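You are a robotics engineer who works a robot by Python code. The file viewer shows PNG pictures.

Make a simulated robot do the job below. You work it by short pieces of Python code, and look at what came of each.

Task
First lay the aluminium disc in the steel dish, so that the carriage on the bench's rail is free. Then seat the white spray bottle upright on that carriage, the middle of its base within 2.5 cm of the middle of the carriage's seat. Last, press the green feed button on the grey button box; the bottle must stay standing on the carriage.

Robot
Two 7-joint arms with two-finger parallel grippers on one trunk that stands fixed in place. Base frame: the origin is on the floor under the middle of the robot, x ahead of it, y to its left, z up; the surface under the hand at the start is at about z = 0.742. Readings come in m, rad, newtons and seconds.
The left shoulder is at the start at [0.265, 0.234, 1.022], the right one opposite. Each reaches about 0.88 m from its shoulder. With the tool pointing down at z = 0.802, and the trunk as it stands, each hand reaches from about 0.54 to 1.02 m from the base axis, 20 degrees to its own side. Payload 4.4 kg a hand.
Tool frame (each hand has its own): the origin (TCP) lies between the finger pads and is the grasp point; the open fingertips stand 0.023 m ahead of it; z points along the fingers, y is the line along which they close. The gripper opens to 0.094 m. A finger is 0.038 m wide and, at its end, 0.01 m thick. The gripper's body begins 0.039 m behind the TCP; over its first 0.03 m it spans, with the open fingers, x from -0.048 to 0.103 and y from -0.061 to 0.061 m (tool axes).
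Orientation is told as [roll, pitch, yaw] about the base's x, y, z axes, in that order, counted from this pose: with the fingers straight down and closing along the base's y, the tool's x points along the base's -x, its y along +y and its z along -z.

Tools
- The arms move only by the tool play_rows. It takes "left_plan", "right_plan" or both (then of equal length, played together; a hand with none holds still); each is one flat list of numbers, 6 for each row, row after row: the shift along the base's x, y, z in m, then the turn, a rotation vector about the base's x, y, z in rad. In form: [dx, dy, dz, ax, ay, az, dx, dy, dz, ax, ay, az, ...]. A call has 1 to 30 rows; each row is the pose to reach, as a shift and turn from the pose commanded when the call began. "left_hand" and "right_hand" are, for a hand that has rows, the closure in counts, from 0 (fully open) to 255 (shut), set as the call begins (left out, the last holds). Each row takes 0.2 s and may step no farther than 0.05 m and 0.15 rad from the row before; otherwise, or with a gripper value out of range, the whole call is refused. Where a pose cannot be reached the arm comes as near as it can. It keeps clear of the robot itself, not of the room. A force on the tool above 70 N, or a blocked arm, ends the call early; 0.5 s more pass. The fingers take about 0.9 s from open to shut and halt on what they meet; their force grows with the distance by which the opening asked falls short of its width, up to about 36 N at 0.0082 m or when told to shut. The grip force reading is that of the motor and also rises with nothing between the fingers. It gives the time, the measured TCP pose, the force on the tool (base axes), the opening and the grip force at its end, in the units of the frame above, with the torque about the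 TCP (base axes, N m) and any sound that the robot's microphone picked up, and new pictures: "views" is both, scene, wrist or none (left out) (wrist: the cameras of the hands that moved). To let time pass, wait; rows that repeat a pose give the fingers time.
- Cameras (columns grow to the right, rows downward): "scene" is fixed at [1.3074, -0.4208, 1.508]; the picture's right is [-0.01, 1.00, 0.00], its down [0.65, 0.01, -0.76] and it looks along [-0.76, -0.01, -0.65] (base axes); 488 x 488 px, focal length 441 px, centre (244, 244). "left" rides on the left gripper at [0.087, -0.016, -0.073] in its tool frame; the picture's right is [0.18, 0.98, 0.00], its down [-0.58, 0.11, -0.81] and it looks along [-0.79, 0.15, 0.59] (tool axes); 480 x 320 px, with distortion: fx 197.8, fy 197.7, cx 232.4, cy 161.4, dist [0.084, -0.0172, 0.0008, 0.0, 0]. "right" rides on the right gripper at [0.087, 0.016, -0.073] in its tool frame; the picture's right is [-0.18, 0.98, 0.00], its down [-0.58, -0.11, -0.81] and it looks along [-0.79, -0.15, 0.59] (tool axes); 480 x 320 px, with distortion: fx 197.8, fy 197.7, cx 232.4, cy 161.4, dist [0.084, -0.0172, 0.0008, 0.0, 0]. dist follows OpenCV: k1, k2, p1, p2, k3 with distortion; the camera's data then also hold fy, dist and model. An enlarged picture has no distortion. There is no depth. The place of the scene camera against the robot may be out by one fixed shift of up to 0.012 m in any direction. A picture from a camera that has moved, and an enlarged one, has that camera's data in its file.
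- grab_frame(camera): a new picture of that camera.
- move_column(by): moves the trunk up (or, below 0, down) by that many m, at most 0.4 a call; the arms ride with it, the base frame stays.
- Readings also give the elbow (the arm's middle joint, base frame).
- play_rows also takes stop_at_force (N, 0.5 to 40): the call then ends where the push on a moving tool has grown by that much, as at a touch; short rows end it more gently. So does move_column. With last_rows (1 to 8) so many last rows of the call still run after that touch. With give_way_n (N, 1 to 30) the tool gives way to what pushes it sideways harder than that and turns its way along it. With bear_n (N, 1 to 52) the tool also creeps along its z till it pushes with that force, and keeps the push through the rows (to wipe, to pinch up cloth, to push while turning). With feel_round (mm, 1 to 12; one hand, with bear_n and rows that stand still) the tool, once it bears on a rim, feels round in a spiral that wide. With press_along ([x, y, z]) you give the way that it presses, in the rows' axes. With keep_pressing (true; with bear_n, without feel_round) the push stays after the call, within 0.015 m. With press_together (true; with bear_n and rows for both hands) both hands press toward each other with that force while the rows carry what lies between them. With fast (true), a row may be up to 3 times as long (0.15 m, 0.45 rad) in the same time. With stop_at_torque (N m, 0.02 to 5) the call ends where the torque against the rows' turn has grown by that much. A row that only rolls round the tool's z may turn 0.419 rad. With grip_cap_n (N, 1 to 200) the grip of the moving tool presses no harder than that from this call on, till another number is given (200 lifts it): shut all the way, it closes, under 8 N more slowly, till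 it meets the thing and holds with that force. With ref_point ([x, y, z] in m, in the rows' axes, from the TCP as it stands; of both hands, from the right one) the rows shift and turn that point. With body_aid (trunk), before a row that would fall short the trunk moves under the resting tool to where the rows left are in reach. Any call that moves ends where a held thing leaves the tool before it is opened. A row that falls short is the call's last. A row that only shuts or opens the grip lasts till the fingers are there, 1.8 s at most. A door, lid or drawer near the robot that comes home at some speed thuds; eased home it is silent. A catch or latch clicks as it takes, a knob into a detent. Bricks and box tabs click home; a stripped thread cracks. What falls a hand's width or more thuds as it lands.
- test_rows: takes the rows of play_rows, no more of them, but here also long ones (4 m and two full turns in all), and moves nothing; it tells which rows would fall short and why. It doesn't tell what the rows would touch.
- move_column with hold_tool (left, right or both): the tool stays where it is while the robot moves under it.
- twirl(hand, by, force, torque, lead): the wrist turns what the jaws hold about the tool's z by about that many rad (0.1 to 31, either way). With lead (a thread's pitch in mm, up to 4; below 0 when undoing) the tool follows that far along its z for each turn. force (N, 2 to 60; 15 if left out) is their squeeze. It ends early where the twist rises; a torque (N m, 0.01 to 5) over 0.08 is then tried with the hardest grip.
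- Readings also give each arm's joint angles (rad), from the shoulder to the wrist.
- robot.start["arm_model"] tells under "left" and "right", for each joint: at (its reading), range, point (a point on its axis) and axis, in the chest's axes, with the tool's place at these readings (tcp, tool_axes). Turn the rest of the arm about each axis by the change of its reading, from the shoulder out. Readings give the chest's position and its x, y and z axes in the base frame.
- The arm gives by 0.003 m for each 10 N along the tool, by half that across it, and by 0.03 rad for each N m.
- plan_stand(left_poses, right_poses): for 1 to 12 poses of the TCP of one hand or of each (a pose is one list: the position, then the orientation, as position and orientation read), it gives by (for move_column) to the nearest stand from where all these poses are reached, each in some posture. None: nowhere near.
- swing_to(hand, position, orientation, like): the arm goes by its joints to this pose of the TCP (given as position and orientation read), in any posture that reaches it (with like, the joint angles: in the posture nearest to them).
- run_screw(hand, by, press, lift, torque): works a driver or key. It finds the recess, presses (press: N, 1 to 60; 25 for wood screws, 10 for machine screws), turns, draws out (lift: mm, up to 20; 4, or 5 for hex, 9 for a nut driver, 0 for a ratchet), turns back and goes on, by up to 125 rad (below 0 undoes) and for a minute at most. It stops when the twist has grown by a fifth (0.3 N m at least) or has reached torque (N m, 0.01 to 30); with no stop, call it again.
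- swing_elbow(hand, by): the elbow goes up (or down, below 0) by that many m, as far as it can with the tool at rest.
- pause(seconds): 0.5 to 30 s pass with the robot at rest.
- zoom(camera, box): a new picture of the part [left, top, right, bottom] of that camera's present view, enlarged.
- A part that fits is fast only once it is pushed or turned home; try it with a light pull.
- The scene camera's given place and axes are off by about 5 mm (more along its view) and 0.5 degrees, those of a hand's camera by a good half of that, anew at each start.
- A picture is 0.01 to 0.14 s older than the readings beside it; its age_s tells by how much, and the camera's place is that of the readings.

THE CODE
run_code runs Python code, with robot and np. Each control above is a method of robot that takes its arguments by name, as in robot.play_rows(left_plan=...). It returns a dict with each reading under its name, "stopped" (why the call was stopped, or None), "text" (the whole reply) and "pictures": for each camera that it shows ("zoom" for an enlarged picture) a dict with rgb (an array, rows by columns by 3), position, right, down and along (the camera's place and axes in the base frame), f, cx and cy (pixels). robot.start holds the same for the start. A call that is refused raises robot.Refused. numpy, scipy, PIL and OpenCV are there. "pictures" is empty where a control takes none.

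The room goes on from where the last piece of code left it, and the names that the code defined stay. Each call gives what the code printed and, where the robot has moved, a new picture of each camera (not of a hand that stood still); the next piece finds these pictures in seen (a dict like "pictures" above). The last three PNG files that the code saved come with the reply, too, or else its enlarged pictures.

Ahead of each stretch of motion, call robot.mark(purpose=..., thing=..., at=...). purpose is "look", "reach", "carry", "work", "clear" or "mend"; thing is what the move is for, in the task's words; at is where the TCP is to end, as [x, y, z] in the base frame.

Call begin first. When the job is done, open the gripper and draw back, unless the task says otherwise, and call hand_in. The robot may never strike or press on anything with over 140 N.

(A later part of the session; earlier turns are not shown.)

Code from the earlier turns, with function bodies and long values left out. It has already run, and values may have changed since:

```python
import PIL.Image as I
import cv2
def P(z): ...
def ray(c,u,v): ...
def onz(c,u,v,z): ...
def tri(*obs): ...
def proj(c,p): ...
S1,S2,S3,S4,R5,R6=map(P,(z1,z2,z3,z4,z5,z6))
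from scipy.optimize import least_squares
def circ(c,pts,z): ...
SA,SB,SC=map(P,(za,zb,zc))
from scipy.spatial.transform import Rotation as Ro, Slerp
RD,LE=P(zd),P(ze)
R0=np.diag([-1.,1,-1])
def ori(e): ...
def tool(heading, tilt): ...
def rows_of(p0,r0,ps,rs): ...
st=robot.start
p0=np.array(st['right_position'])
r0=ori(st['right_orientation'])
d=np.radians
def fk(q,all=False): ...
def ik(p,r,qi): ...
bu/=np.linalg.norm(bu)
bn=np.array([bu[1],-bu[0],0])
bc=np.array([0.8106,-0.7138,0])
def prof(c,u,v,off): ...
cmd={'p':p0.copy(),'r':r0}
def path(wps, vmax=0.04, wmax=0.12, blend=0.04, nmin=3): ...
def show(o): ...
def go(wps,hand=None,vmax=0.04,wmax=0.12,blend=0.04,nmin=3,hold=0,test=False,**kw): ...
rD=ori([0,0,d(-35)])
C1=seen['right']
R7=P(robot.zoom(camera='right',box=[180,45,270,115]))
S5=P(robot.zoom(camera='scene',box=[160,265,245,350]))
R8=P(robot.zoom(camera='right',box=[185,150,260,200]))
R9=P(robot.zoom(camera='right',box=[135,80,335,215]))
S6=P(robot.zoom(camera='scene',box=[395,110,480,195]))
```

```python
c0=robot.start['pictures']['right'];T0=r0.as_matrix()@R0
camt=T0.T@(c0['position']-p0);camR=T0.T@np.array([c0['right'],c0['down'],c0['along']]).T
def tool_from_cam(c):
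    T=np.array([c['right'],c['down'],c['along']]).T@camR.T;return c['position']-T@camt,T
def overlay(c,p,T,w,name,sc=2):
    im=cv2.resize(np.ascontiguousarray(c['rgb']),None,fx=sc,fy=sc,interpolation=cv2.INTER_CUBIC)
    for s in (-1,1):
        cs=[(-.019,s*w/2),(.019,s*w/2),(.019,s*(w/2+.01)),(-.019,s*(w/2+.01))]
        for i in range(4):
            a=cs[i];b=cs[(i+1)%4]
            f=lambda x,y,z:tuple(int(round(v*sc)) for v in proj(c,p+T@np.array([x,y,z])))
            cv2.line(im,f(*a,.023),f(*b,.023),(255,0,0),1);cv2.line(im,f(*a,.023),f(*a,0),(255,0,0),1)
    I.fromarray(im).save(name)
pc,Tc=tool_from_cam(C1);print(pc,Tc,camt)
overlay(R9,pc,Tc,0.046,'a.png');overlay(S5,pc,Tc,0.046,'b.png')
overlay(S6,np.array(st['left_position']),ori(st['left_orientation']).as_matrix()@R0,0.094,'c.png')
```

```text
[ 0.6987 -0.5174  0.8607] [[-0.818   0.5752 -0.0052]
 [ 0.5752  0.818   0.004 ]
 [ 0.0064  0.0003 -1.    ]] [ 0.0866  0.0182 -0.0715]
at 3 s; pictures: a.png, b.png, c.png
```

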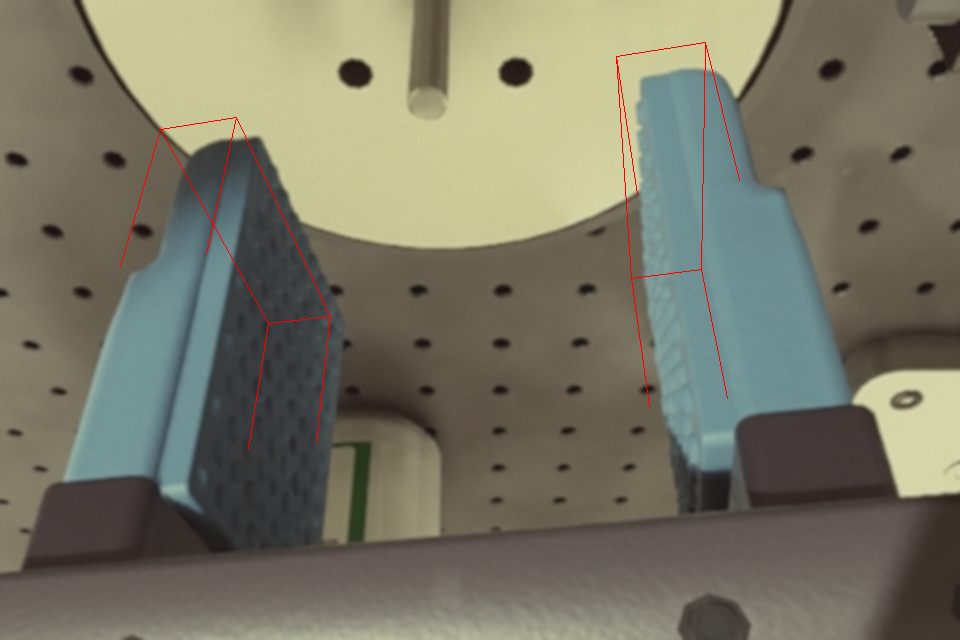

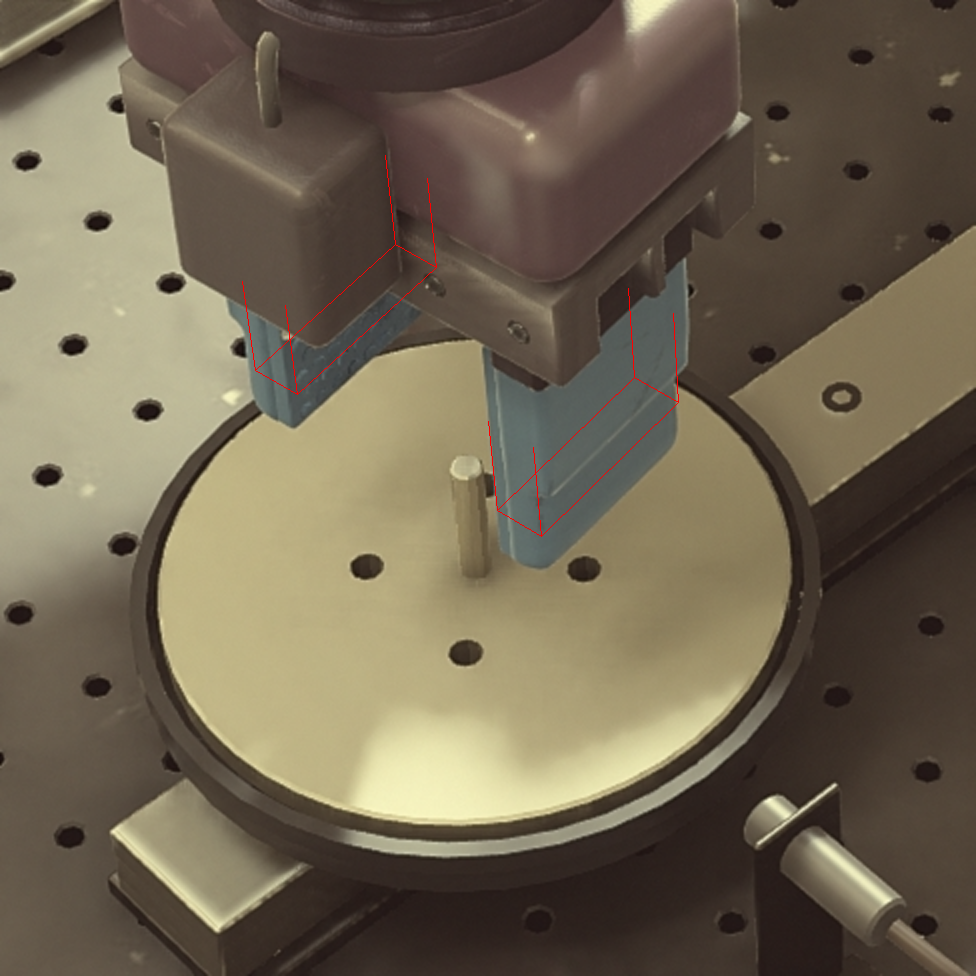

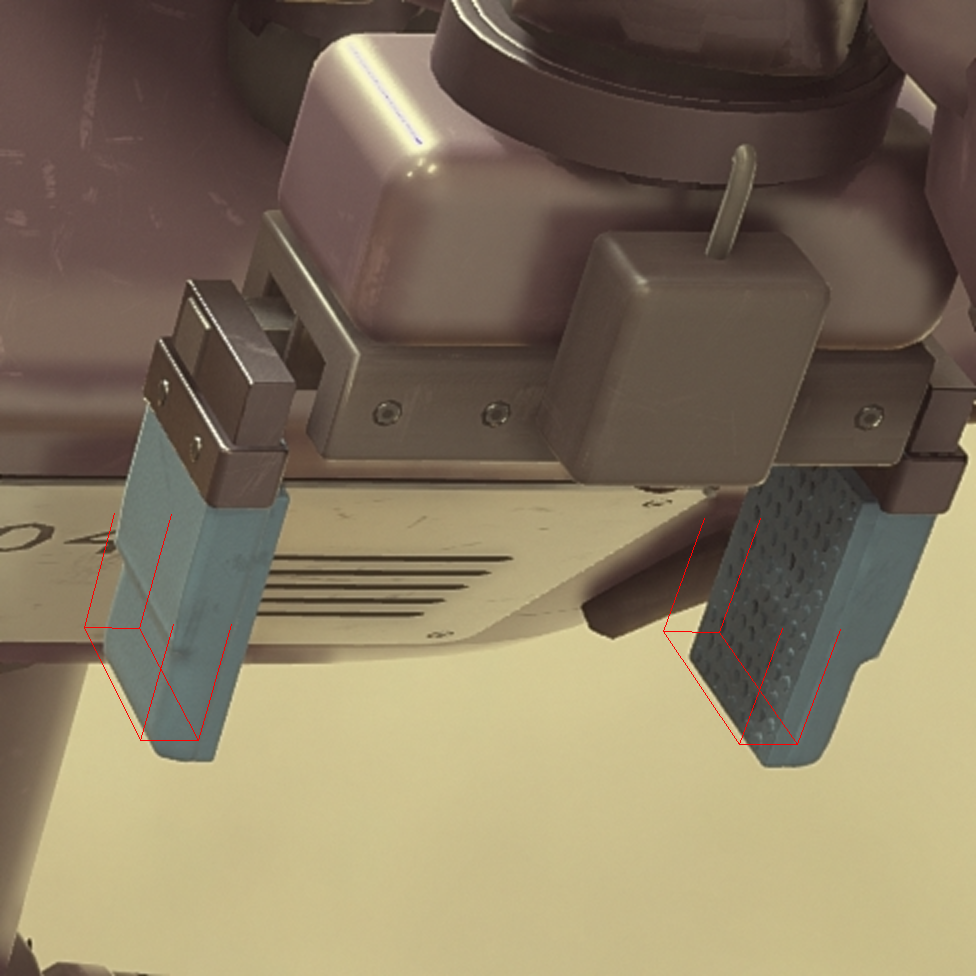

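```python
def corrS(c,x):
    R=Ro.from_rotvec(x[3:6]).as_matrix();c=dict(c);c['position']=c['position']+x[:3]
    for k in ('right','down','along'): c[k]=R@c[k]
    return c
def corrR(c,x):
    p,T=tool_from_cam(c);R=Ro.from_rotvec(T@x[9:12]).as_matrix();c=dict(c);c['position']=c['position']+T@x[6:9]
    for k in ('right','down','along'): c[k]=R@c[k]
    return c
def cc(c,x=None):
    x=X if x is None else x
    return corrS(c,x) if c['position'][0]>1.25 else corrR(c,x)
OB={'pin top':[(S1,206.5,145),(R5,207.5,218),(R7,234,259),(S5,232.7,233.5)],
'l':[(S1,170.5,180.5),(R5,170.5,181),(R7,162.5,229),(S5,183.3,283)],
'r':[(S1,247.5,181),(R5,246.5,172),(R7,327,69.5),(S5,292,284.3)],
'far':[(S1,205.5,210.5),(R5,217,201),(R7,321.5,228),(S5,233,326.3)],
'near':[(S1,213,151),(R5,200.5,150),(R7,143,71)],
'green':[(S3,255,166),(R6,211,147)],'red':[(S3,190,202),(R6,197,218)],
's1':[(S3,280,119),(R6,152.5,12)],'s2':[(S3,340,164),(R6,289.5,95)],'s3':[(S3,104.5,213.5),(R6,126,230)],'s4':[(S3,164,263.5),(R6,237,281)],
'rail':[(S1,339,120),(R5,319,29.5)],'sens':[(S1,350,353),(R5,357.5,189),(C1,348,48)]}
pl=np.array(st['left_position']);Tl=ori(st['left_orientation']).as_matrix()@R0
FO=[(S5,pc,Tc,-1,-.023,148.5,213.5),(S5,pc,Tc,-1,.023,250.5,275),(S6,pl,Tl,-1,-.047,106.5,380.5),(S6,pl,Tl,-1,.047,381.5,383),(S6,pl,Tl,1,.047,345,329.5),
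(R9,pc,Tc,1,-.023,129.5,68.5),(R9,pc,Tc,-1,-.023,171.5,160),(R9,pc,Tc,1,.023,319,38.5)]
def bundle():
    names=list(OB);Pi=np.array([tri(*OB[n])[0] for n in names])
    sig=np.r_[[.007]*3,[.008]*3,[.003]*3,[.005]*3,.001,.001]
    def f(v):
        x=v[:14];Q=v[14:].reshape(-1,3);r=list(x/sig)
        for n,q in zip(names,Q):
            for c,u,w in OB[n]:
                s=np.hypot(1.0,0.0004*c['f']/np.linalg.norm(q-c['position']))
                r+=list((proj(cc(c,x),q)-[u,w])/s)
        for c,p,T,sx,y,u,w in FO:
            r+=list((proj(cc(c,x),p+T@np.array([sx*(.019+x[12]),y,.023+x[13]]))-[u,w])/2.0)
        return np.array(r)
    s=least_squares(f,np.r_[np.zeros(14),Pi.ravel()],x_scale=0.003)
    print('rms',np.sqrt(np.mean(s.fun**2)),s.x[:14])
    return s.x[:14],dict(zip(names,s.x[14:].reshape(-1,3)))
X,PT=bundle()
for k,v in PT.items():print(k,v)
```

```text
rms 0.3225466411599397 [-0.01   -0.003  -0.0013  0.0015  0.0001 -0.0019  0.0019 -0.0019  0.0002
  0.0024  0.0018 -0.0012 -0.001  -0.0001]
pin top [ 0.6915 -0.5189  0.8184]
l [ 0.6917 -0.5388  0.7909]
r [ 0.6917 -0.4991  0.7911]
far [ 0.7115 -0.5188  0.7911]
near [ 0.6718 -0.5187  0.7913]
green [ 0.4548 -0.6365  0.7978]
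red [ 0.4831 -0.6647  0.7974]
s1 [ 0.408  -0.6309  0.7911]
s2 [ 0.4443 -0.5948  0.7908]
s3 [ 0.4851 -0.7083  0.791 ]
s4 [ 0.5214 -0.6718  0.7907]
rail [ 0.6274 -0.4542  0.7673]
sens [ 0.7661 -0.4446  0.7482]
at 3 s; pictures: none, as the robot has not moved
```

```python
gp=np.array([0.692,-0.5188,0.818])
robot.mark(purpose='reach',thing='aluminium disc',at=gp.tolist())
o=go([(gp,rD)],vmax=0.018)
o=robot.play_rows(right_plan=[0]*6,right_hand=255);show(o)
```

```text
stopped: None t 3.8
  right_position [0.6923, -0.5168, 0.818]
  right_orientation [0.002, 0.003, -0.611]
  right_wrist_force [0.3, -1.4, 0.6]
  right_ft_torque [-0.01, 0.0, 0.0]
  right_gripper_width 0.046
  right_finger_force 0.0
  right_joint angles [-0.695, 1.983, 1.187, 1.606, -1.351, 1.227, -2.239]
  right_elbow [0.3705, -0.5817, 1.0928]
  | right joints allow a turn about the tool's z of: [5.236, -0.698]
  | trunk travel left (down, up): [-0.031, 0.357]
  | chest position: [0.2152, -0.0006, 1.0214]
stopped: None t 4.7
  right_position [0.6923, -0.5169, 0.8179]
  right_orientation [0.002, 0.003, -0.611]
  right_wrist_force [-0.3, 0.4, -0.2]
  right_ft_torque [-0.04, -0.02, -0.01]
  right_gripper_width 0.0055
  right_finger_force 35.8
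  right_joint angles [-0.695, 1.983, 1.187, 1.606, -1.351, 1.227, -2.239]
  right_elbow [0.3705, -0.5817, 1.0928]
  | right joints allow a turn about the tool's z of: [5.236, -0.698]
  | trunk travel left (down, up): [-0.031, 0.357]
  | chest position: [0.2151, -0.0006, 1.0214]
at 5 s; pictures: scene, right
```

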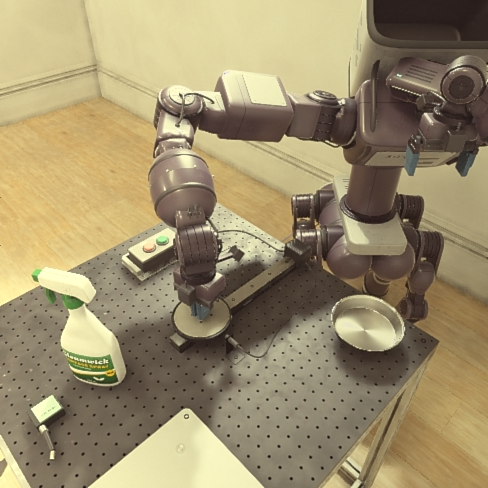

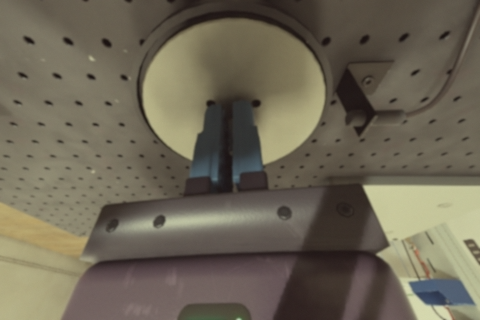

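```python
for z in (0.744,0.747,0.75):
    print('dish floor',z,circ(cc(S4),[(90,240),(190,168),(356,295),(290,195),(130,184)],z))
print('dish centre',tri((cc(S4),221,267),(LE,254,154)))
print('disc',circ(cc(S1),[(97,185),(320,180),(208,99),(205,272)],0.791))
S7=P(robot.zoom(camera='scene',box=[160,265,245,350]))
R10=P(robot.zoom(camera='right',box=[120,0,400,187]))
go([([0.692,-0.5188,0.885],rD),([0.695,-0.170,0.885],rD),([0.695,-0.170,0.825],rD)],test=True)
```

```text
dish floor 0.744 (array([ 0.6917, -0.1677,  0.0636]), np.float64(2.1134786384297e-05))
dish floor 0.747 (array([ 0.6941, -0.1687,  0.0634]), np.float64(2.1051653552539573e-05))
dish floor 0.75 (array([ 0.6965, -0.1697,  0.0631]), np.float64(2.0968520723169126e-05))
dish centre (array([ 0.7008, -0.1679,  0.7541]), [0.0035, 0.0035])
disc (array([ 0.6921, -0.5189,  0.0576]), np.float64(0.0001784871016866918))
14 every row is in reach
at 5 s; pictures: scene, 075_zoom.png, 076_zoom.png
```

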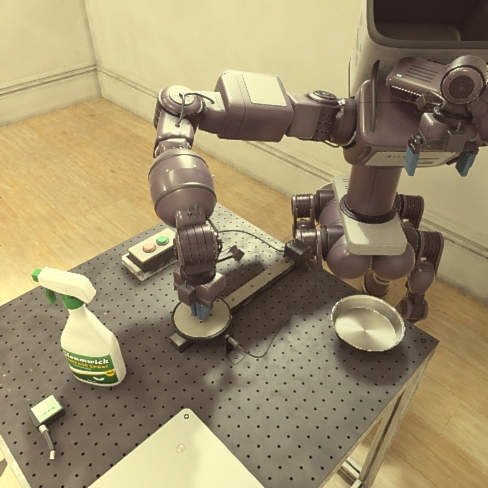

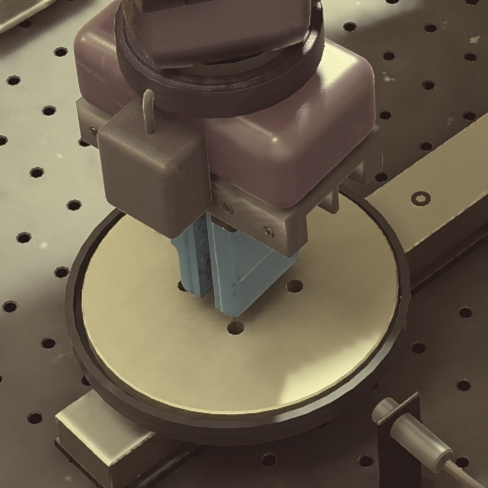

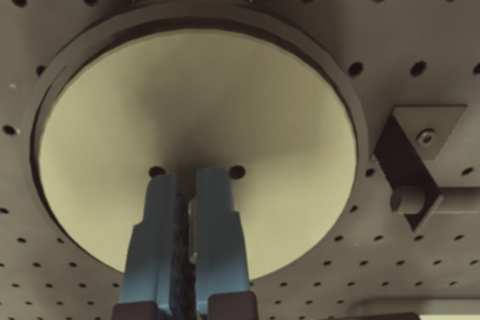

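```python
robot.mark(purpose='carry',thing='aluminium disc',at=[0.6945,-0.169,0.78])
o=go([([0.692,-0.5188,0.885],rD),([0.6945,-0.169,0.885],rD),([0.6945,-0.169,0.828],rD)],vmax=0.035,blend=0.03)
```

```text
stopped: None t 8.3
  right_position [0.6928, -0.1677, 0.8245]
  right_orientation [0.002, 0.003, -0.611]
  right_wrist_force [1.1, -0.1, -2.3]
  right_ft_torque [0.0, 0.03, -0.01]
  right_gripper_width 0.0055
  right_finger_force 35.8
  right_joint angles [-0.661, 2.524, 1.34, 1.873, -1.426, 1.236, -1.398]
  right_elbow [0.5256, -0.4524, 1.0959]
  | right joints allow a turn about the tool's z of: [4.363, -1.571]
  | trunk travel left (down, up): [-0.031, 0.357]
  | chest position: [0.2154, 0.0007, 1.0216]
at 8 s; pictures: scene, right
```

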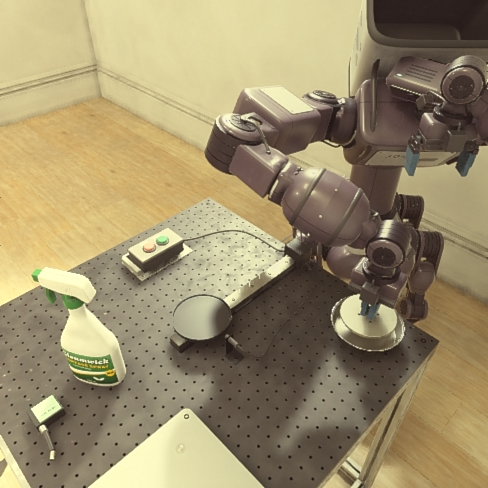

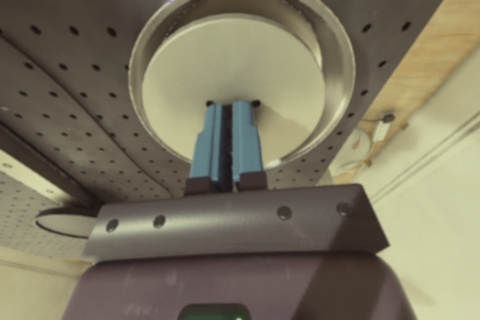

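```python
C2=seen['right'];print(tool_from_cam(C2)[0])
for z in (0.772,0.777,0.782):
    print('rim',z,circ(cc(C2),[(129,75),(134,45),(150,19),(170,2),(321,2),(342,28),(355,70),(349,105),(330,135),(300,158),(145,125)],z),circ(cc(S4),[(73,205),(397,265),(200,111),(265,359),(120,130),(340,162),(130,315)],z))
print('disc',circ(cc(C2),[(142,92),(325,85),(238,18),(180,155),(290,150)],tool_from_cam(C2)[0][2]-0.027))
S8=P(robot.zoom(camera='scene',box=[160,275,245,360]))
S9=P(robot.zoom(camera='scene',box=[325,275,410,360]))
```

```text
[ 0.6927 -0.1691  0.8278]
rim 0.772 (array([ 0.7122, -0.1799,  0.0836]), np.float64(0.0016767303471791895)) (array([ 0.6905, -0.1676,  0.0758]), np.float64(0.0009011340793476097))
rim 0.777 (array([ 0.709 , -0.177 ,  0.0803]), np.float64(0.0016110886792231327)) (array([ 0.6946, -0.1693,  0.0753]), np.float64(0.0008950013074090074))
rim 0.782 (array([ 0.7058, -0.1741,  0.0771]), np.float64(0.0015454470112751667)) (array([ 0.6987, -0.1711,  0.0748]), np.float64(0.0008888685345873892))
disc (array([ 0.6913, -0.1681,  0.055 ]), np.float64(0.0008833461183436683))
at 8 s; pictures: 081_zoom.png, 082_zoom.png
```

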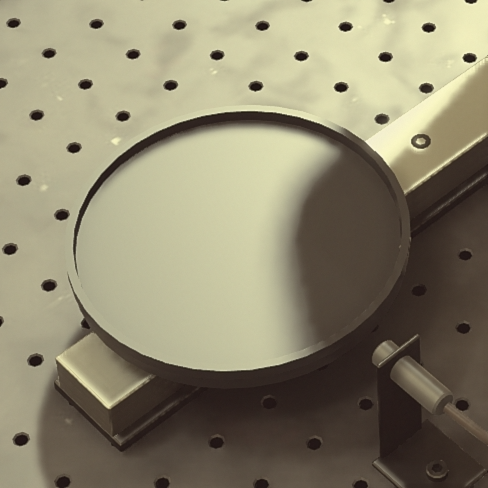

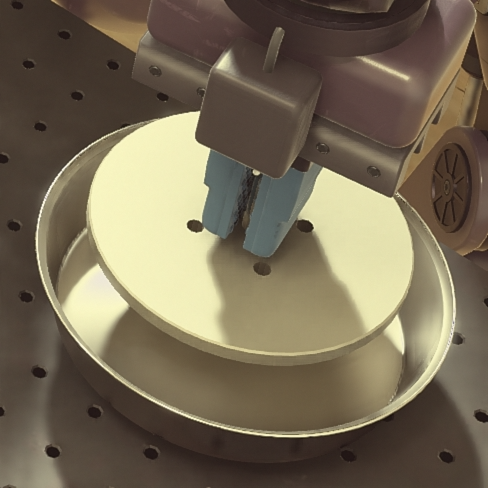

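```python
R11=P(robot.zoom(camera='right',box=[110,0,380,180]))
p2,T2=tool_from_cam(R11);print(p2)
def draw(c,curves,name,sc=2):
    im=cv2.resize(np.ascontiguousarray(c['rgb']),None,fx=sc,fy=sc,interpolation=cv2.INTER_CUBIC);k=cc(c)
    for pts_,col in curves:
        for p in pts_:
            u=(proj(k,p)+0.0)*sc;cv2.circle(im,(int(round(u[0])),int(round(u[1]))),1,col,-1)
    I.fromarray(im).save(name)
def ring(x,y,z,r,n=90): return [np.array([x+r*np.cos(a),y+r*np.sin(a),z]) for a in np.linspace(0,2*np.pi,n,endpoint=False)]
cv=[(ring(0.6946,-0.1693,0.777,0.0753),(255,0,0)),(ring(0.702,-0.1725,0.786,0.0744),(0,0,255)),(ring(p2[0],p2[1],p2[2]-0.027,0.0576),(0,160,0))]
draw(R11,cv,'a.png');draw(S9,cv,'b.png')
print([onz(cc(S9),*uv,p2[2]-0.027) for uv in [(195,226),(305.5,226),(262.5,269)]])
print([onz(cc(S7),*uv,0.791) for uv in [(294.5,286),(235.5,328)]])
```

```text
[ 0.6927 -0.1691  0.8278]
[array([ 0.6958, -0.191 ,  0.8008]), array([ 0.6953, -0.151 ,  0.8008]), array([ 0.7153, -0.1707,  0.8008])]
[array([ 0.6925, -0.498 ,  0.791 ]), array([ 0.7123, -0.5179,  0.791 ])]
at 8 s; pictures: a.png, b.png
```

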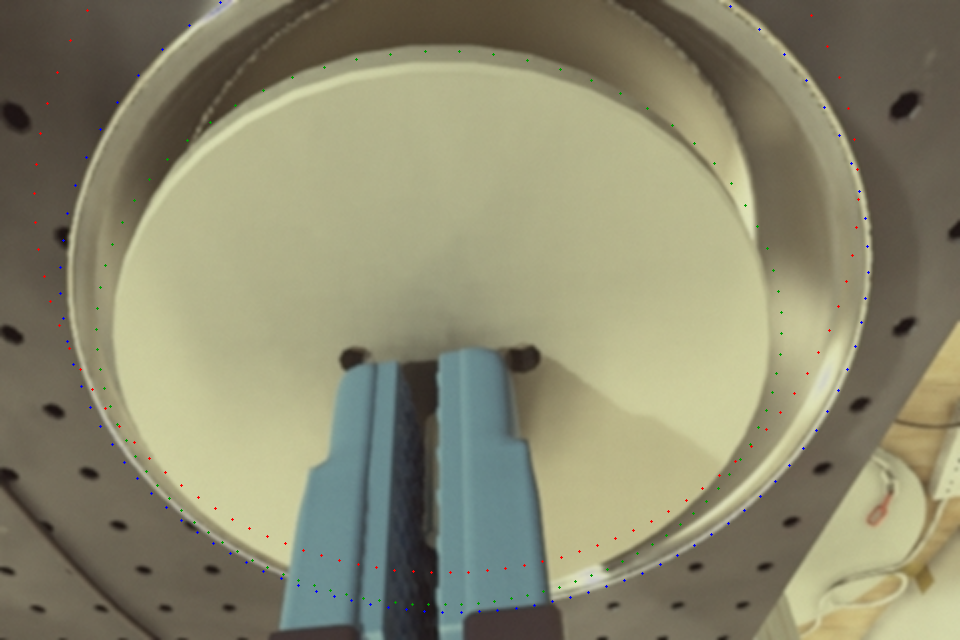

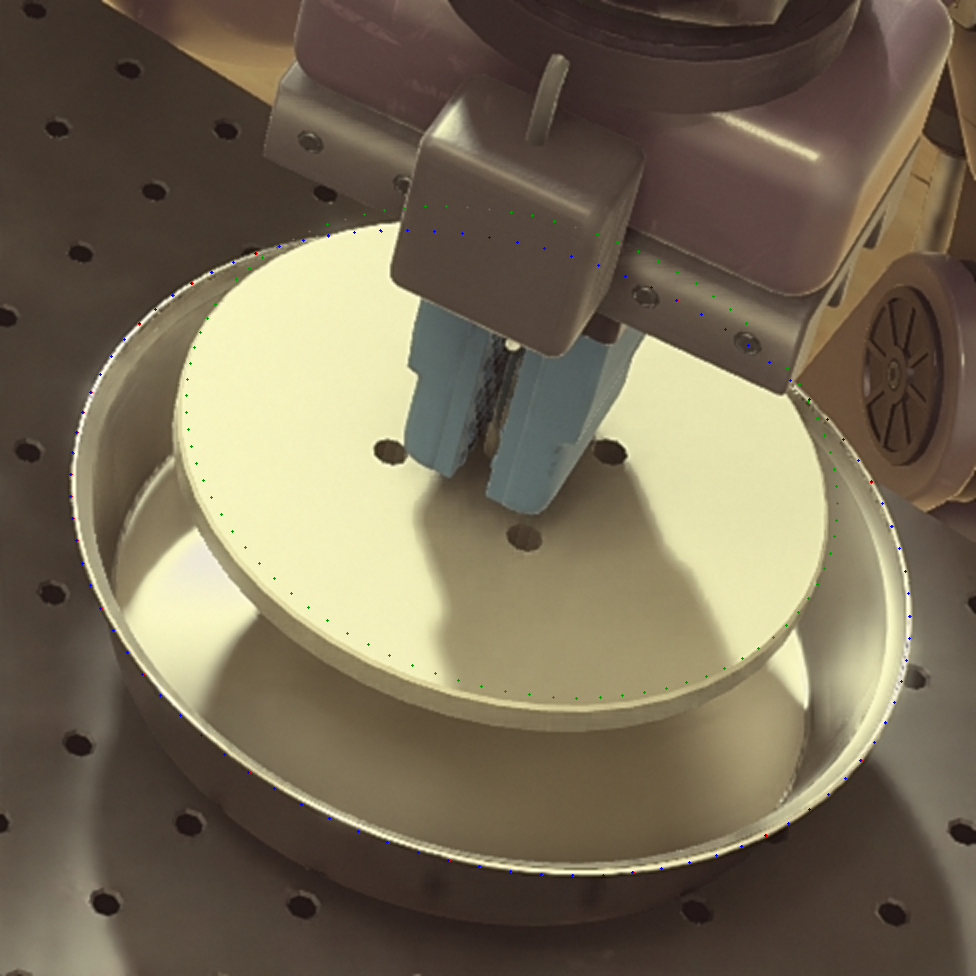

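```python
from scipy import ndimage as ndi
def holes(c,z=0.744):
    g=cv2.cvtColor(np.ascontiguousarray(c['rgb']),cv2.COLOR_RGB2GRAY).astype(np.float32)
    bg=cv2.medianBlur(g.astype(np.uint8),41).astype(np.float32)
    m=cv2.GaussianBlur(g,(0,0),0.7)/(bg+1)<0.62;lab,n=ndi.label(m);out=[];k=cc(c)
    for i,sl in enumerate(ndi.find_objects(lab)):
        yy,xx=np.nonzero(lab[sl]==i+1);yy=yy+sl[0].start;xx=xx+sl[1].start
        if len(xx)<10 or xx.min()==0 or yy.min()==0 or xx.max()==g.shape[1]-1 or yy.max()==g.shape[0]-1: continue
        u,v=xx.mean()+.5,yy.mean()+.5
        if ray(k,u,v)[1][2]>-0.3: continue
        p=onz(k,u,v,z);J=np.array([onz(k,u+1,v,z)-p,onz(k,u,v+1,z)-p])[:,:2].T
        ev=2*np.sqrt(np.abs(np.linalg.eigvalsh(J@np.cov([xx,yy])@J.T)))
        if 0.0015<ev[0] and ev[1]<0.0036 and ev[1]/ev[0]<1.5: out.append((u,v,*p[:2]))
    return np.array(out)
import itertools
H={}
for n,c in dict(S1=S1,S2=S2,S3=S3,S4=S4,SC=SC,SB=SB,S8=S8,S9=S9,R5=R5,R6=R6,R9=R9,R10=R10,R11=R11,C1=C1,C2=C2,LE=None).items():
    if c is None: continue
    h=holes(c);H[n]=(c,h)
    if len(h)<3: print(n,len(h));continue
    Q=h[:,2:];D=Q[:,None]-Q[None];L=np.linalg.norm(D,axis=2);m=(L>0.02)&(L<0.03)
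    a=np.arctan2(D[m][:,1],D[m][:,0])
    print(n,len(h),'pitch',np.median(L[m]).round(5),'ang',np.degrees(np.median(a%(np.pi/2))).round(2))
```

```text
S1 86 pitch 0.02479 ang 44.92
S2 115 pitch 0.02483 ang 44.84
S3 83 pitch 0.02475 ang 44.79
S4 48 pitch 0.02478 ang 44.88
SC 105 pitch 0.02476 ang 44.87
SB 32 pitch 0.02483 ang 44.67
S8 34 pitch 0.02479 ang 44.85
S9 19 pitch 0.02481 ang 44.81
R5 87 pitch 0.02484 ang 44.95
R6 40 pitch 0.02475 ang 44.92
R9 32 pitch 0.02482 ang 44.76
R10 27 pitch 0.02478 ang 44.98
R11 17 pitch 0.02465 ang 44.89
C1 26 pitch 0.02479 ang 44.95
C2 18 pitch 0.02473 ang 44.99
at 8 s; pictures: none, as the robot has not moved
```

```python
def projN(c,Pn):
    q=Pn-c['position'];w=q@c['along'];x=q@c['right']/w;y=q@c['down']/w
    if 'dist' in c:
        k1,k2,p1,p2_,k3=c['dist'];r=x*x+y*y;s=1+k1*r+k2*r*r
        x,y=x*s+2*p1*x*y+p2_*(r+2*x*x),y*s+p1*(r+2*y*y)+2*p2_*x*y
    return np.c_[c['cx']+c['f']*x,c['cy']+c.get('fy',c['f'])*y]
def Rz2(a): return np.array([[np.cos(a),-np.sin(a)],[np.sin(a),np.cos(a)]])
h=H['S1'][1];g0=h[np.argmin(np.linalg.norm(h[:,2:]-[0.66,-0.4],axis=1)),2:]
G0=np.r_[g0,d(44.85),0.02479,0.744,0.02479]
for n,(c,h) in H.items():
    ij=(h[:,2:]-g0)@Rz2(G0[2])/G0[3];fr=ij-np.round(ij)
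    print(n,np.median(fr,0)*24.8,np.std(fr,0)*24.8)
```

```text
S1 [-0.0288 -0.4769] [2.1417 1.5711]
S2 [-0.6827 -1.0889] [0.9273 0.5204]
S3 [ 0.113  -1.1886] [0.3929 0.3321]
S4 [0.6487 0.3332] [0.872  0.4776]
SC [ 0.3713 -0.8452] [0.2836 0.6865]
SB [-0.6248 -1.1118] [1.913  1.8072]
S8 [-0.1985 -0.5085] [0.2655 0.1333]
S9 [ 0.6626 -0.0392] [1.8623 1.6346]
R5 [ 0.9953 -1.3683] [1.0057 1.9762]
R6 [ 0.444  -1.1984] [0.2823 0.1779]
R9 [ 0.2279 -1.1686] [0.1784 0.2484]
R10 [ 0.2246 -0.9347] [0.192  0.3448]
R11 [1.4693 0.7409] [0.5912 0.3588]
C1 [ 0.0361 -0.8482] [0.3827 0.2412]
C2 [1.7665 0.2609] [0.5628 0.3399]
at 8 s; pictures: none, as the robot has not moved
```

```python
def circ3(obs,z0):
    def f(p): return np.array([np.linalg.norm(onz(cc(c),u,v,p[2])[:2]-p[:2])-p[3] for c,L in obs for u,v in L])
    c,L=obs[0];m=np.mean([onz(cc(c),u,v,z0) for u,v in L],0)
    s=least_squares(f,[m[0],m[1],z0,0.06],x_scale=0.01);return s.x,np.abs(s.fun).max()
hf=lambda L:[(u/2,v/2) for u,v in L]
print('rim',circ3([(R11,hf([(67,280),(100,140),(210,2),(725,2),(830,110),(872,260),(820,440),(700,545),(200,530),(110,430)])),(S9,hf([(71,480),(140,325),(270,249),(115,635),(300,805),(570,876),(800,818),(912,620),(850,447)]))],0.78))
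print('disc',circ3([(R11,hf([(114,330),(768,310),(435,62),(170,480),(700,490),(250,106),(640,113)])),(S9,hf([(178,420),(826,520),(565,711),(300,621),(760,655),(300,240)]))],0.8))
print('floor',circ3([(R11,hf([(200,127),(250,57),(322,4),(615,3),(690,58),(740,135),(756,210)])),(S4,[(90,240),(190,168),(356,295),(290,195),(130,184)])],0.75))
print('holes',tri((cc(R11),262,179),(cc(S9),305.5,226)),tri((cc(R10),236.5,172.5),(cc(S7),294.5,286)))
print('outer bottom',onz(cc(S9),270,463,0.744))
```

```text
rim (array([ 0.7026, -0.172 ,  0.7862,  0.0744]), np.float64(0.0013484481395953651))
disc (array([ 0.6936, -0.1702,  0.7976,  0.0572]), np.float64(0.0017816109671337302))
floor (array([ 0.7022, -0.1717,  0.7566,  0.0629]), np.float64(0.0006833705232378723))
holes (array([ 0.6937, -0.15  ,  0.7988]), [0.0003, 0.0003]) (array([ 0.6924, -0.4982,  0.791 ]), [0.0003, 0.0003])
outer bottom [ 0.7569 -0.1659  0.744 ]
at 8 s; pictures: none, as the robot has not moved
```

```python
robot.mark(purpose='carry',thing='aluminium disc',at=[0.7022,-0.1708,0.791])
o=go([([0.7022,-0.1708,0.812],rD),([0.7022,-0.1708,0.785],rD)],vmax=0.005,blend=0.008,stop_at_force=3)
```

```text
stopped: stopped in row 10 (right hand): the force on the tool changed by as much as was asked; the commanded pose now lies on the row's line, as far along as the tool got t 10.8
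  right_position [0.7012, -0.1685, 0.7933]
  right_orientation [0.002, 0.003, -0.611]
  right_wrist_force [-0.8, -0.4, -2.0]
  right_ft_torque [-0.05, 0.0, -0.01]
  right_gripper_width 0.0055
  right_finger_force 35.8
  right_joint angles [-0.714, 2.553, 1.316, 1.833, -1.464, 1.182, -1.408]
  right_elbow [0.5335, -0.4469, 1.0836]
  | right joints allow a turn about the tool's z of: [4.363, -1.571]
  | trunk travel left (down, up): [-0.032, 0.356]
  | chest position: [0.2152, 0.0007, 1.0215]
  | stopped in row 10 (right hand): the force on the tool changed by as much as was asked; the commanded pose now lies on the row's line, as far along as the tool got
at 11 s; pictures: scene, right
```

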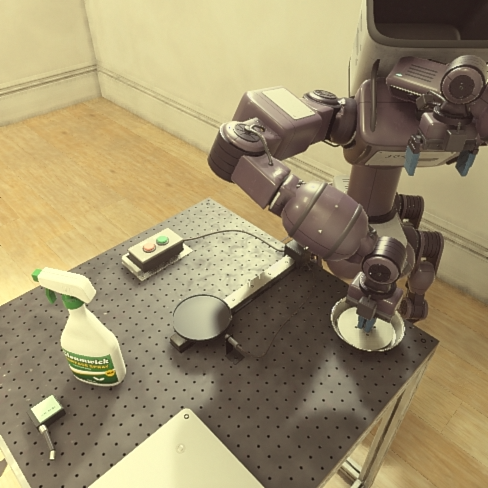

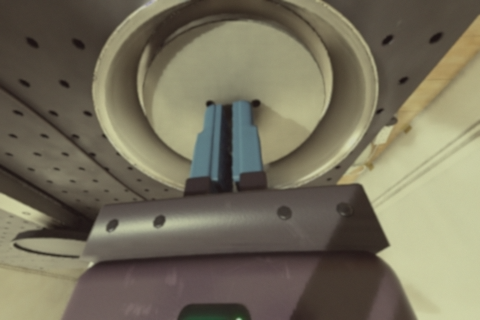

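```python
R12=P(robot.zoom(camera='right',box=[80,0,390,200]));print(tool_from_cam(R12)[0])
S10=P(robot.zoom(camera='scene',box=[325,275,410,360]))
# bottle base outline with the corrected cameras
fr=np.array([onz(cc(SB),*uv,0.747) for uv in [(128,352),(150,372),(200,391),(250,402),(310,409),(360,404),(395,385),(415,355)]])
bk=np.array([onz(cc(RD),*uv,0.747) for uv in [(208,55),(240,55),(270,62),(295,76)]]+[onz(cc(R8),*uv,0.747) for uv in [(130,112),(170,108),(210,114),(240,131)]])
print(fr,bk)
for z in (1.0,1.01,1.02): print(z,onz(cc(SA),115,92,z),onz(cc(SA),332,140,z))
print((fr-bc)@np.c_[bu,bn],(bk-bc)@np.c_[bu,bn])
```

```text
[ 0.6996 -0.1692  0.7944]
[[ 0.8142 -0.7603  0.747 ]
 [ 0.8218 -0.7505  0.747 ]
 [ 0.8288 -0.7315  0.747 ]
 [ 0.8328 -0.7136  0.747 ]
 [ 0.8351 -0.6928  0.747 ]
 [ 0.8331 -0.6765  0.747 ]
 [ 0.8258 -0.6664  0.747 ]
 [ 0.8142 -0.6622  0.747 ]] [[ 0.7811 -0.6981  0.747 ]
 [ 0.7841 -0.6821  0.747 ]
 [ 0.7925 -0.6694  0.747 ]
 [ 0.8065 -0.6611  0.747 ]
 [ 0.7907 -0.6753  0.747 ]
 [ 0.7969 -0.6668  0.747 ]
 [ 0.8059 -0.6617  0.747 ]
 [ 0.8166 -0.6621  0.747 ]]
1.0 [ 0.7795 -0.7609  1.    ] [ 0.7979 -0.6931  1.    ]
1.01 [ 0.7897 -0.7542  1.01  ] [ 0.8078 -0.6878  1.01  ]
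1.02 [ 0.7999 -0.7476  1.02  ] [ 0.8176 -0.6825  1.02  ]
[[-0.0439  0.0157]
 [-0.0324  0.0205]
 [-0.0123  0.0222]
 [ 0.006   0.0213]
 [ 0.0267  0.0182]
 [ 0.0418  0.0119]
 [ 0.0497  0.0022]
 [ 0.0508 -0.0101]] [[ 0.0074 -0.0325]
 [ 0.0236 -0.0339]
 [ 0.0381 -0.0292]
 [ 0.0498 -0.0178]
 [ 0.0319 -0.0293]
 [ 0.0418 -0.0256]
 [ 0.0491 -0.0182]
 [ 0.0515 -0.0078]]
at 11 s; pictures: 086_zoom.png, 087_zoom.png
```

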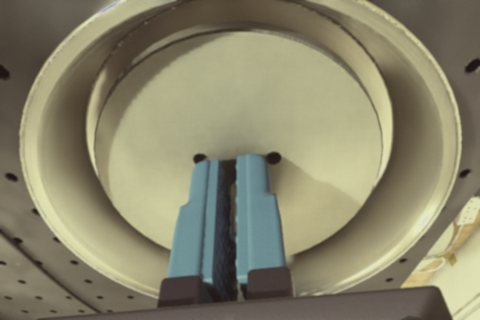

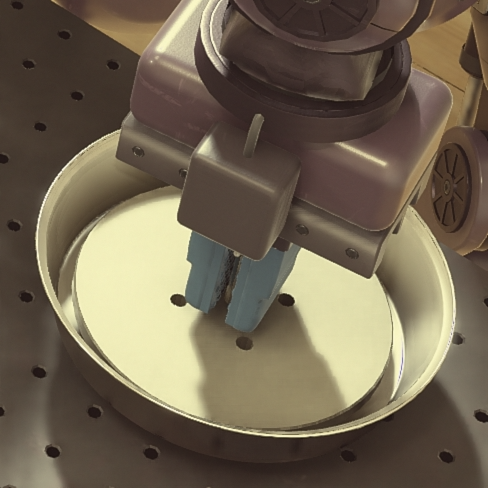

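```python
bc=np.array([0.8038,-0.714,0]);hdg=np.arctan2(-bu[1],-bu[0]);print(np.degrees(hdg))
rA=tool(hdg,d(60));rB=tool(d(-45),d(60));zA=(rA.as_matrix()@R0)[:,2]
gA=bc+0.008*bu+[0,0,1.002];preA=gA-0.085*zA;print(gA,preA)
up=cmd['p']+[0,0,0.07]
go([(up,rD),(preA-0.03*zA,rA),(preA,rA)],test=True)
ps=[up,preA-0.03*zA,preA,gA,gA+[0,0,0.065],[0.687,-0.513,1.067],[0.687,-0.513,1.04]]
print(robot.test_rows(right_plan=rows_of(cmd['p'],cmd['r'],ps,[rD,rA,rA,rA,rA,rB,rB]))['text'])
q=np.array(o['right_joint angles'])
for p,r in zip(ps,[rD,rA,rA,rA,rA,rB,rB]):
    q,e=ik(np.array(p),r,q);print(q,round(e,4))
```

```text
-105.2450703377604
[ 0.8059 -0.7063  1.002 ] [ 0.8253 -0.6353  1.0445]
18 every row is in reach
every row is in reach
[-0.6077  2.5113  1.375   1.8514 -1.372   1.3103 -1.4288] 0.0
[-0.4383  2.5637  0.9448  0.7223 -1.98    1.7525 -1.4217] 0.0
[-0.4632  2.5304  0.9365  0.7221 -1.9805  1.7064 -1.4213] 0.0
[-0.577   2.473   0.9315  0.641  -1.9624  1.5532 -1.4511] 0.0
[-0.5379  2.4967  1.0695  0.519  -2.0892  1.6108 -1.6059] 0.0
[-0.312   1.7823  1.3875  2.0723 -2.3225  1.5618 -1.7571] 0.0
[-0.3424  1.7719  1.3412  2.0985 -2.3612  1.5245 -1.6993] 0.0
at 11 s; pictures: scene
```

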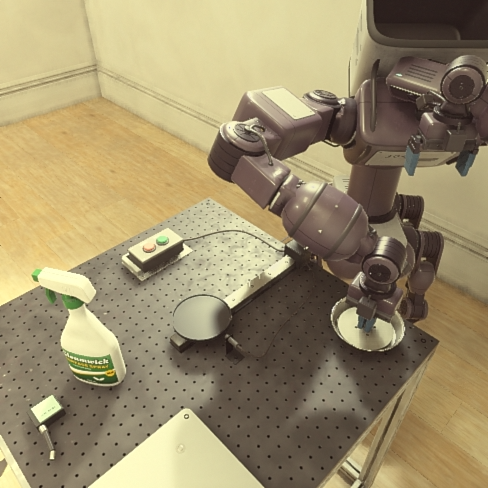

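```python
robot.mark(purpose='clear',thing='aluminium disc',at=up.tolist())
o=robot.play_rows(right_plan=[0]*6,right_hand=80);print(o['right_gripper_width'],o['stopped'],[l for l in o['text'].split('\n') if 'sound' in l or 'hear' in l])
robot.mark(purpose='reach',thing='white spray bottle',at=gA.tolist())
o=go([(up,rD),(preA-0.03*zA,rA),(preA,rA)],blend=0.03)
```

```text
0.0641 None []
stopped: None t 16.4
  right_position [0.8276, -0.6363, 1.043]
  right_orientation [0.002, -1.053, -1.841]
  right_wrist_force [0.3, -0.2, -0.2]
  right_ft_torque [0.0, -0.01, 0.01]
  right_gripper_width 0.0641
  right_finger_force 0.0
  right_joint angles [-0.504, 2.536, 0.997, 0.695, -2.021, 1.712, -1.433]
  right_elbow [0.5205, -0.4465, 1.1226]
  | right joints allow a turn about the tool's z of: [4.538, -1.571]
  | trunk travel left (down, up): [-0.032, 0.356]
  | chest position: [0.2152, 0.0007, 1.0221]
at 16 s; pictures: scene, right
```

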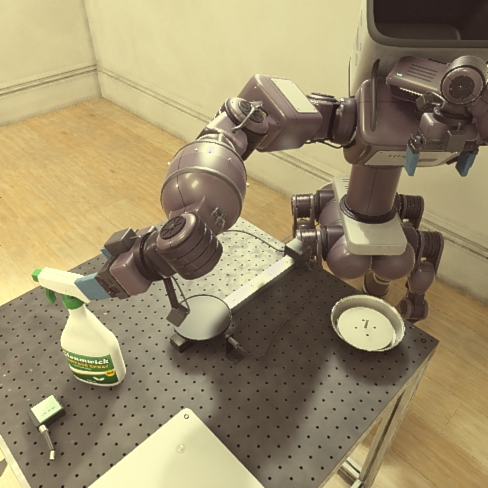

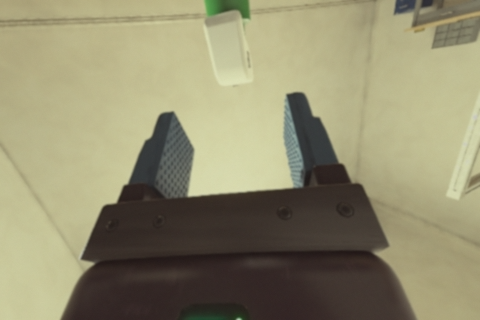

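```python
R13=P(robot.zoom(camera='right',box=[160,0,300,95]));p3,T3=tool_from_cam(R13);print(p3,Ro.from_matrix(T3@R0).as_euler('xyz'))
def B(u,n,z): return bc+u*bu+n*bn+[0,0,z]
def seg(a,b,n=15): return list(np.linspace(a,b,n))
for n,uv,off in [('seam f',(115,92),0),('seam b',(332,140),0),('rear near low',(380,276),.013),('rear far',(425,215),-.013),('front low',(108,177),.014),('low mid',(300,236),.014),('cap bottom',(283,313),.018),('cap top',(270,272),.018),('cap l',(230,250),0),('cap r',(357,265),0)]:
    print(n,prof(cc(SA),*uv,off))
cv=[(ring(bc[0],bc[1],0.952,0.018,40),(255,0,0)),(ring(bc[0],bc[1],0.969,0.018,40),(255,0,0)),(seg(B(-.041,0,1.0137),B(.028,0,1.0137)),(0,0,255)),(seg(B(.04,-.015,.975),B(.04,.015,.975)),(0,0,255))]
draw(R13,cv,'a.png');draw(SA,cv,'b.png')
```

```text
[ 0.8245 -0.632   1.0448] [-0.0001 -1.048  -1.8411]
seam f [-0.0391  1.0137]
seam b [0.0292 1.0138]
rear near low [0.0422 0.9765]
rear far [0.0405 0.9739]
front low [-0.0383  0.994 ]
low mid [0.0207 0.9874]
cap bottom [0.0088 0.9559]
cap top [0.0098 0.9735]
cap l [-0.0206  0.9544]
cap r [0.0231 0.9613]
at 16 s; pictures: a.png, b.png
```

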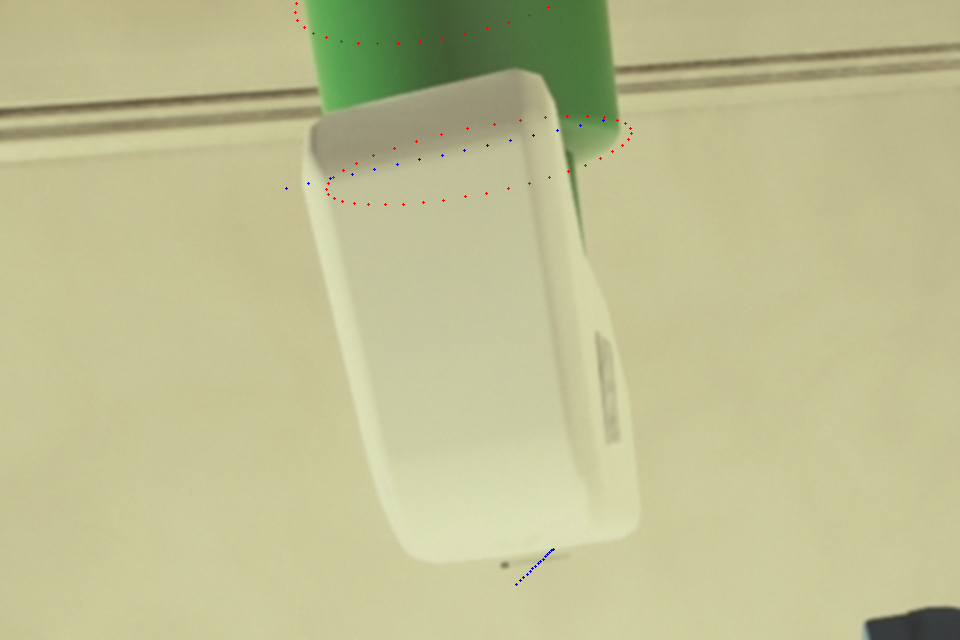

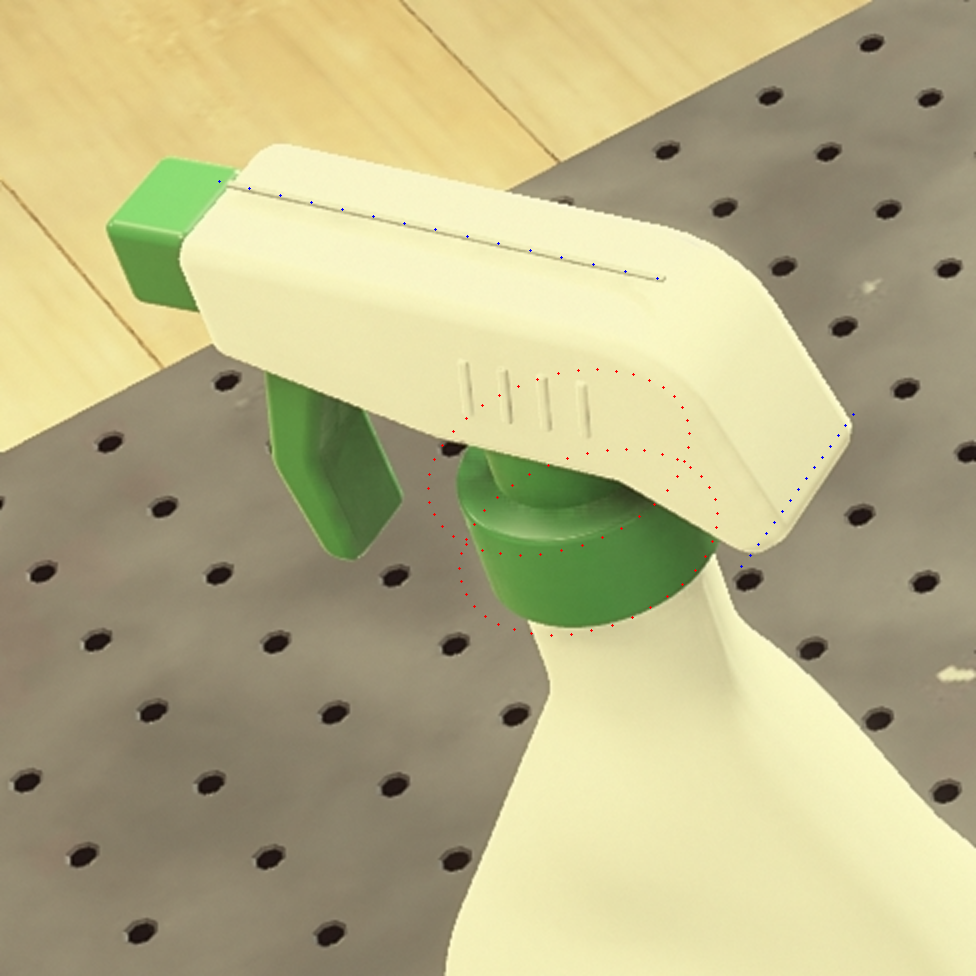

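```python
gA=np.array([0.8058,-0.7075,1.0015])
robot.mark(purpose='reach',thing='white spray bottle',at=gA.tolist())
o=go([(gA,rA)],vmax=0.025)
o=robot.play_rows(right_plan=[0]*6,right_hand=255);show(o)
```

```text
stopped: None t 18.0
  right_position [0.807, -0.7085, 1.0023]
  right_orientation [0.002, -1.053, -1.841]
  right_wrist_force [0.3, 0.3, -0.1]
  right_ft_torque [0.0, -0.01, -0.02]
  right_gripper_width 0.0641
  right_finger_force 0.0
  right_joint angles [-0.614, 2.492, 0.958, 0.593, -1.969, 1.543, -1.468]
  right_elbow [0.5165, -0.4644, 1.0982]
  | right joints allow a turn about the tool's z of: [4.538, -1.396]
  | trunk travel left (down, up): [-0.032, 0.356]
  | chest position: [0.2127, 0.0001, 1.023]
stopped: None t 19.5
  right_position [0.8072, -0.7084, 1.0027]
  right_orientation [0.002, -1.053, -1.841]
  right_wrist_force [0.4, -0.2, 0.6]
  right_ft_torque [0.02, 0.0, -0.01]
  right_gripper_width 0.0237
  right_finger_force 35.6
  right_joint angles [-0.614, 2.494, 0.958, 0.59, -1.967, 1.543, -1.47]
  right_elbow [0.5165, -0.4644, 1.0982]
  | right joints allow a turn about the tool's z of: [4.538, -1.396]
  | trunk travel left (down, up): [-0.032, 0.356]
  | chest position: [0.2128, -0.0, 1.023]
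at 20 s; pictures: scene, right
```

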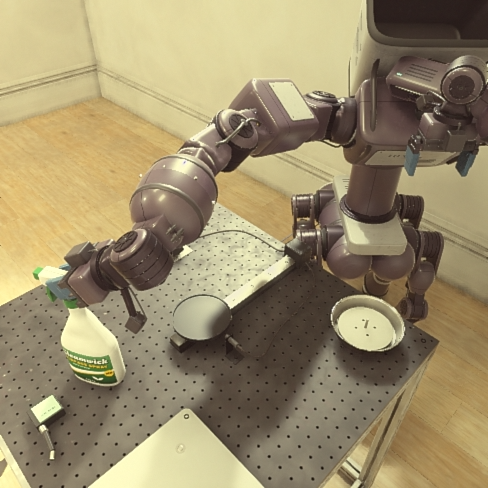

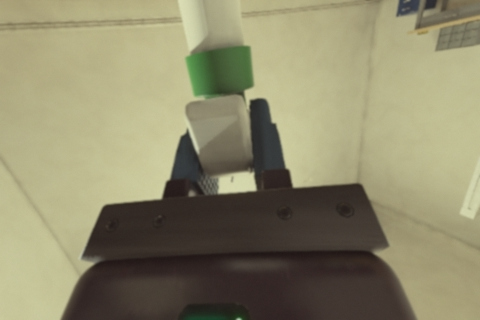

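```python
C4=seen['right'];p4,T4=tool_from_cam(C4);print(p4)
S11=P(robot.zoom(camera='scene',box=[15,255,155,395]))
R14=P(robot.zoom(camera='right',box=[90,0,360,180]))
for z in (0.786,0.789,0.792):
    print('seat outer',z,circ(cc(S8),[(67,255),(410,240),(250,105),(225,380),(130,140),(350,135)],z),'inner',circ(cc(S8),[(74,250),(403,235),(250,111),(225,371)],z))
print(onz(cc(S8),250,111,0.789),[onz(cc(S8),250,120,z) for z in (0.783,0.785,0.787)])
off=rB.apply(rA.inv().apply(gA-(bc+0.001*bu+[0,0,0.744])));print(off)
seat=np.array([0.692,-0.5188,0.785])
gB=seat+off;print(gB)
wp=[(gA+[0,0,0.085],rA),([gB[0],gB[1],gA[2]+0.085],rB),(gB+[0,0,0.02],rB)]
go(wp,vmax=0.025,wmax=0.08,blend=0.03,test=True)
for p,r in zip(*path(wp,0.025,0.08,0.03)): print(p-r.apply(rB.inv().apply(off)))
```

```text
[ 0.8064 -0.7051  1.0023]
seat outer 0.786 (array([ 0.6916, -0.5191,  0.0638]), np.float64(0.0015547798464351711)) inner (array([ 0.6912, -0.5186,  0.0608]), np.float64(0.0006786097451201359))
seat outer 0.789 (array([ 0.6941, -0.5187,  0.0636]), np.float64(0.0015483077754815944)) inner (array([ 0.6938, -0.5182,  0.0606]), np.float64(0.0006757849011570644))
seat outer 0.792 (array([ 0.6966, -0.5183,  0.0633]), np.float64(0.0015418357050697926)) inner (array([ 0.6963, -0.5178,  0.0603]), np.float64(0.0006729600571958316))
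[ 0.6326 -0.5192  0.789 ] [array([ 0.6318, -0.5196,  0.783 ]), array([ 0.6336, -0.5193,  0.785 ]), array([ 0.6354, -0.5191,  0.787 ])]
[-0.0039  0.0043  0.2575]
[ 0.6881 -0.5145  1.0425]
20 every row is in reach
[ 0.8041 -0.713   0.7521]
[ 0.8041 -0.713   0.7683]
[ 0.8041 -0.713   0.7926]
[ 0.8031 -0.7115  0.8143]
[ 0.799  -0.7044  0.8264]
[ 0.7916 -0.6917  0.829 ]
[ 0.7834 -0.6775  0.829 ]
[ 0.7751 -0.6633  0.829 ]
[ 0.7668 -0.649   0.829 ]
[ 0.7586 -0.6347  0.829 ]
[ 0.7503 -0.6203  0.829 ]
[ 0.742 -0.606  0.829]
[ 0.7338 -0.5915  0.829 ]
[ 0.7255 -0.5771  0.829 ]
[ 0.7171 -0.5626  0.829 ]
[ 0.7088 -0.5481  0.829 ]
[ 0.7005 -0.5336  0.829 ]
[ 0.6931 -0.5207  0.8262]
[ 0.692  -0.5188  0.8131]
[ 0.692  -0.5188  0.805 ]
at 20 s; pictures: scene, 098_zoom.png, 099_zoom.png
```

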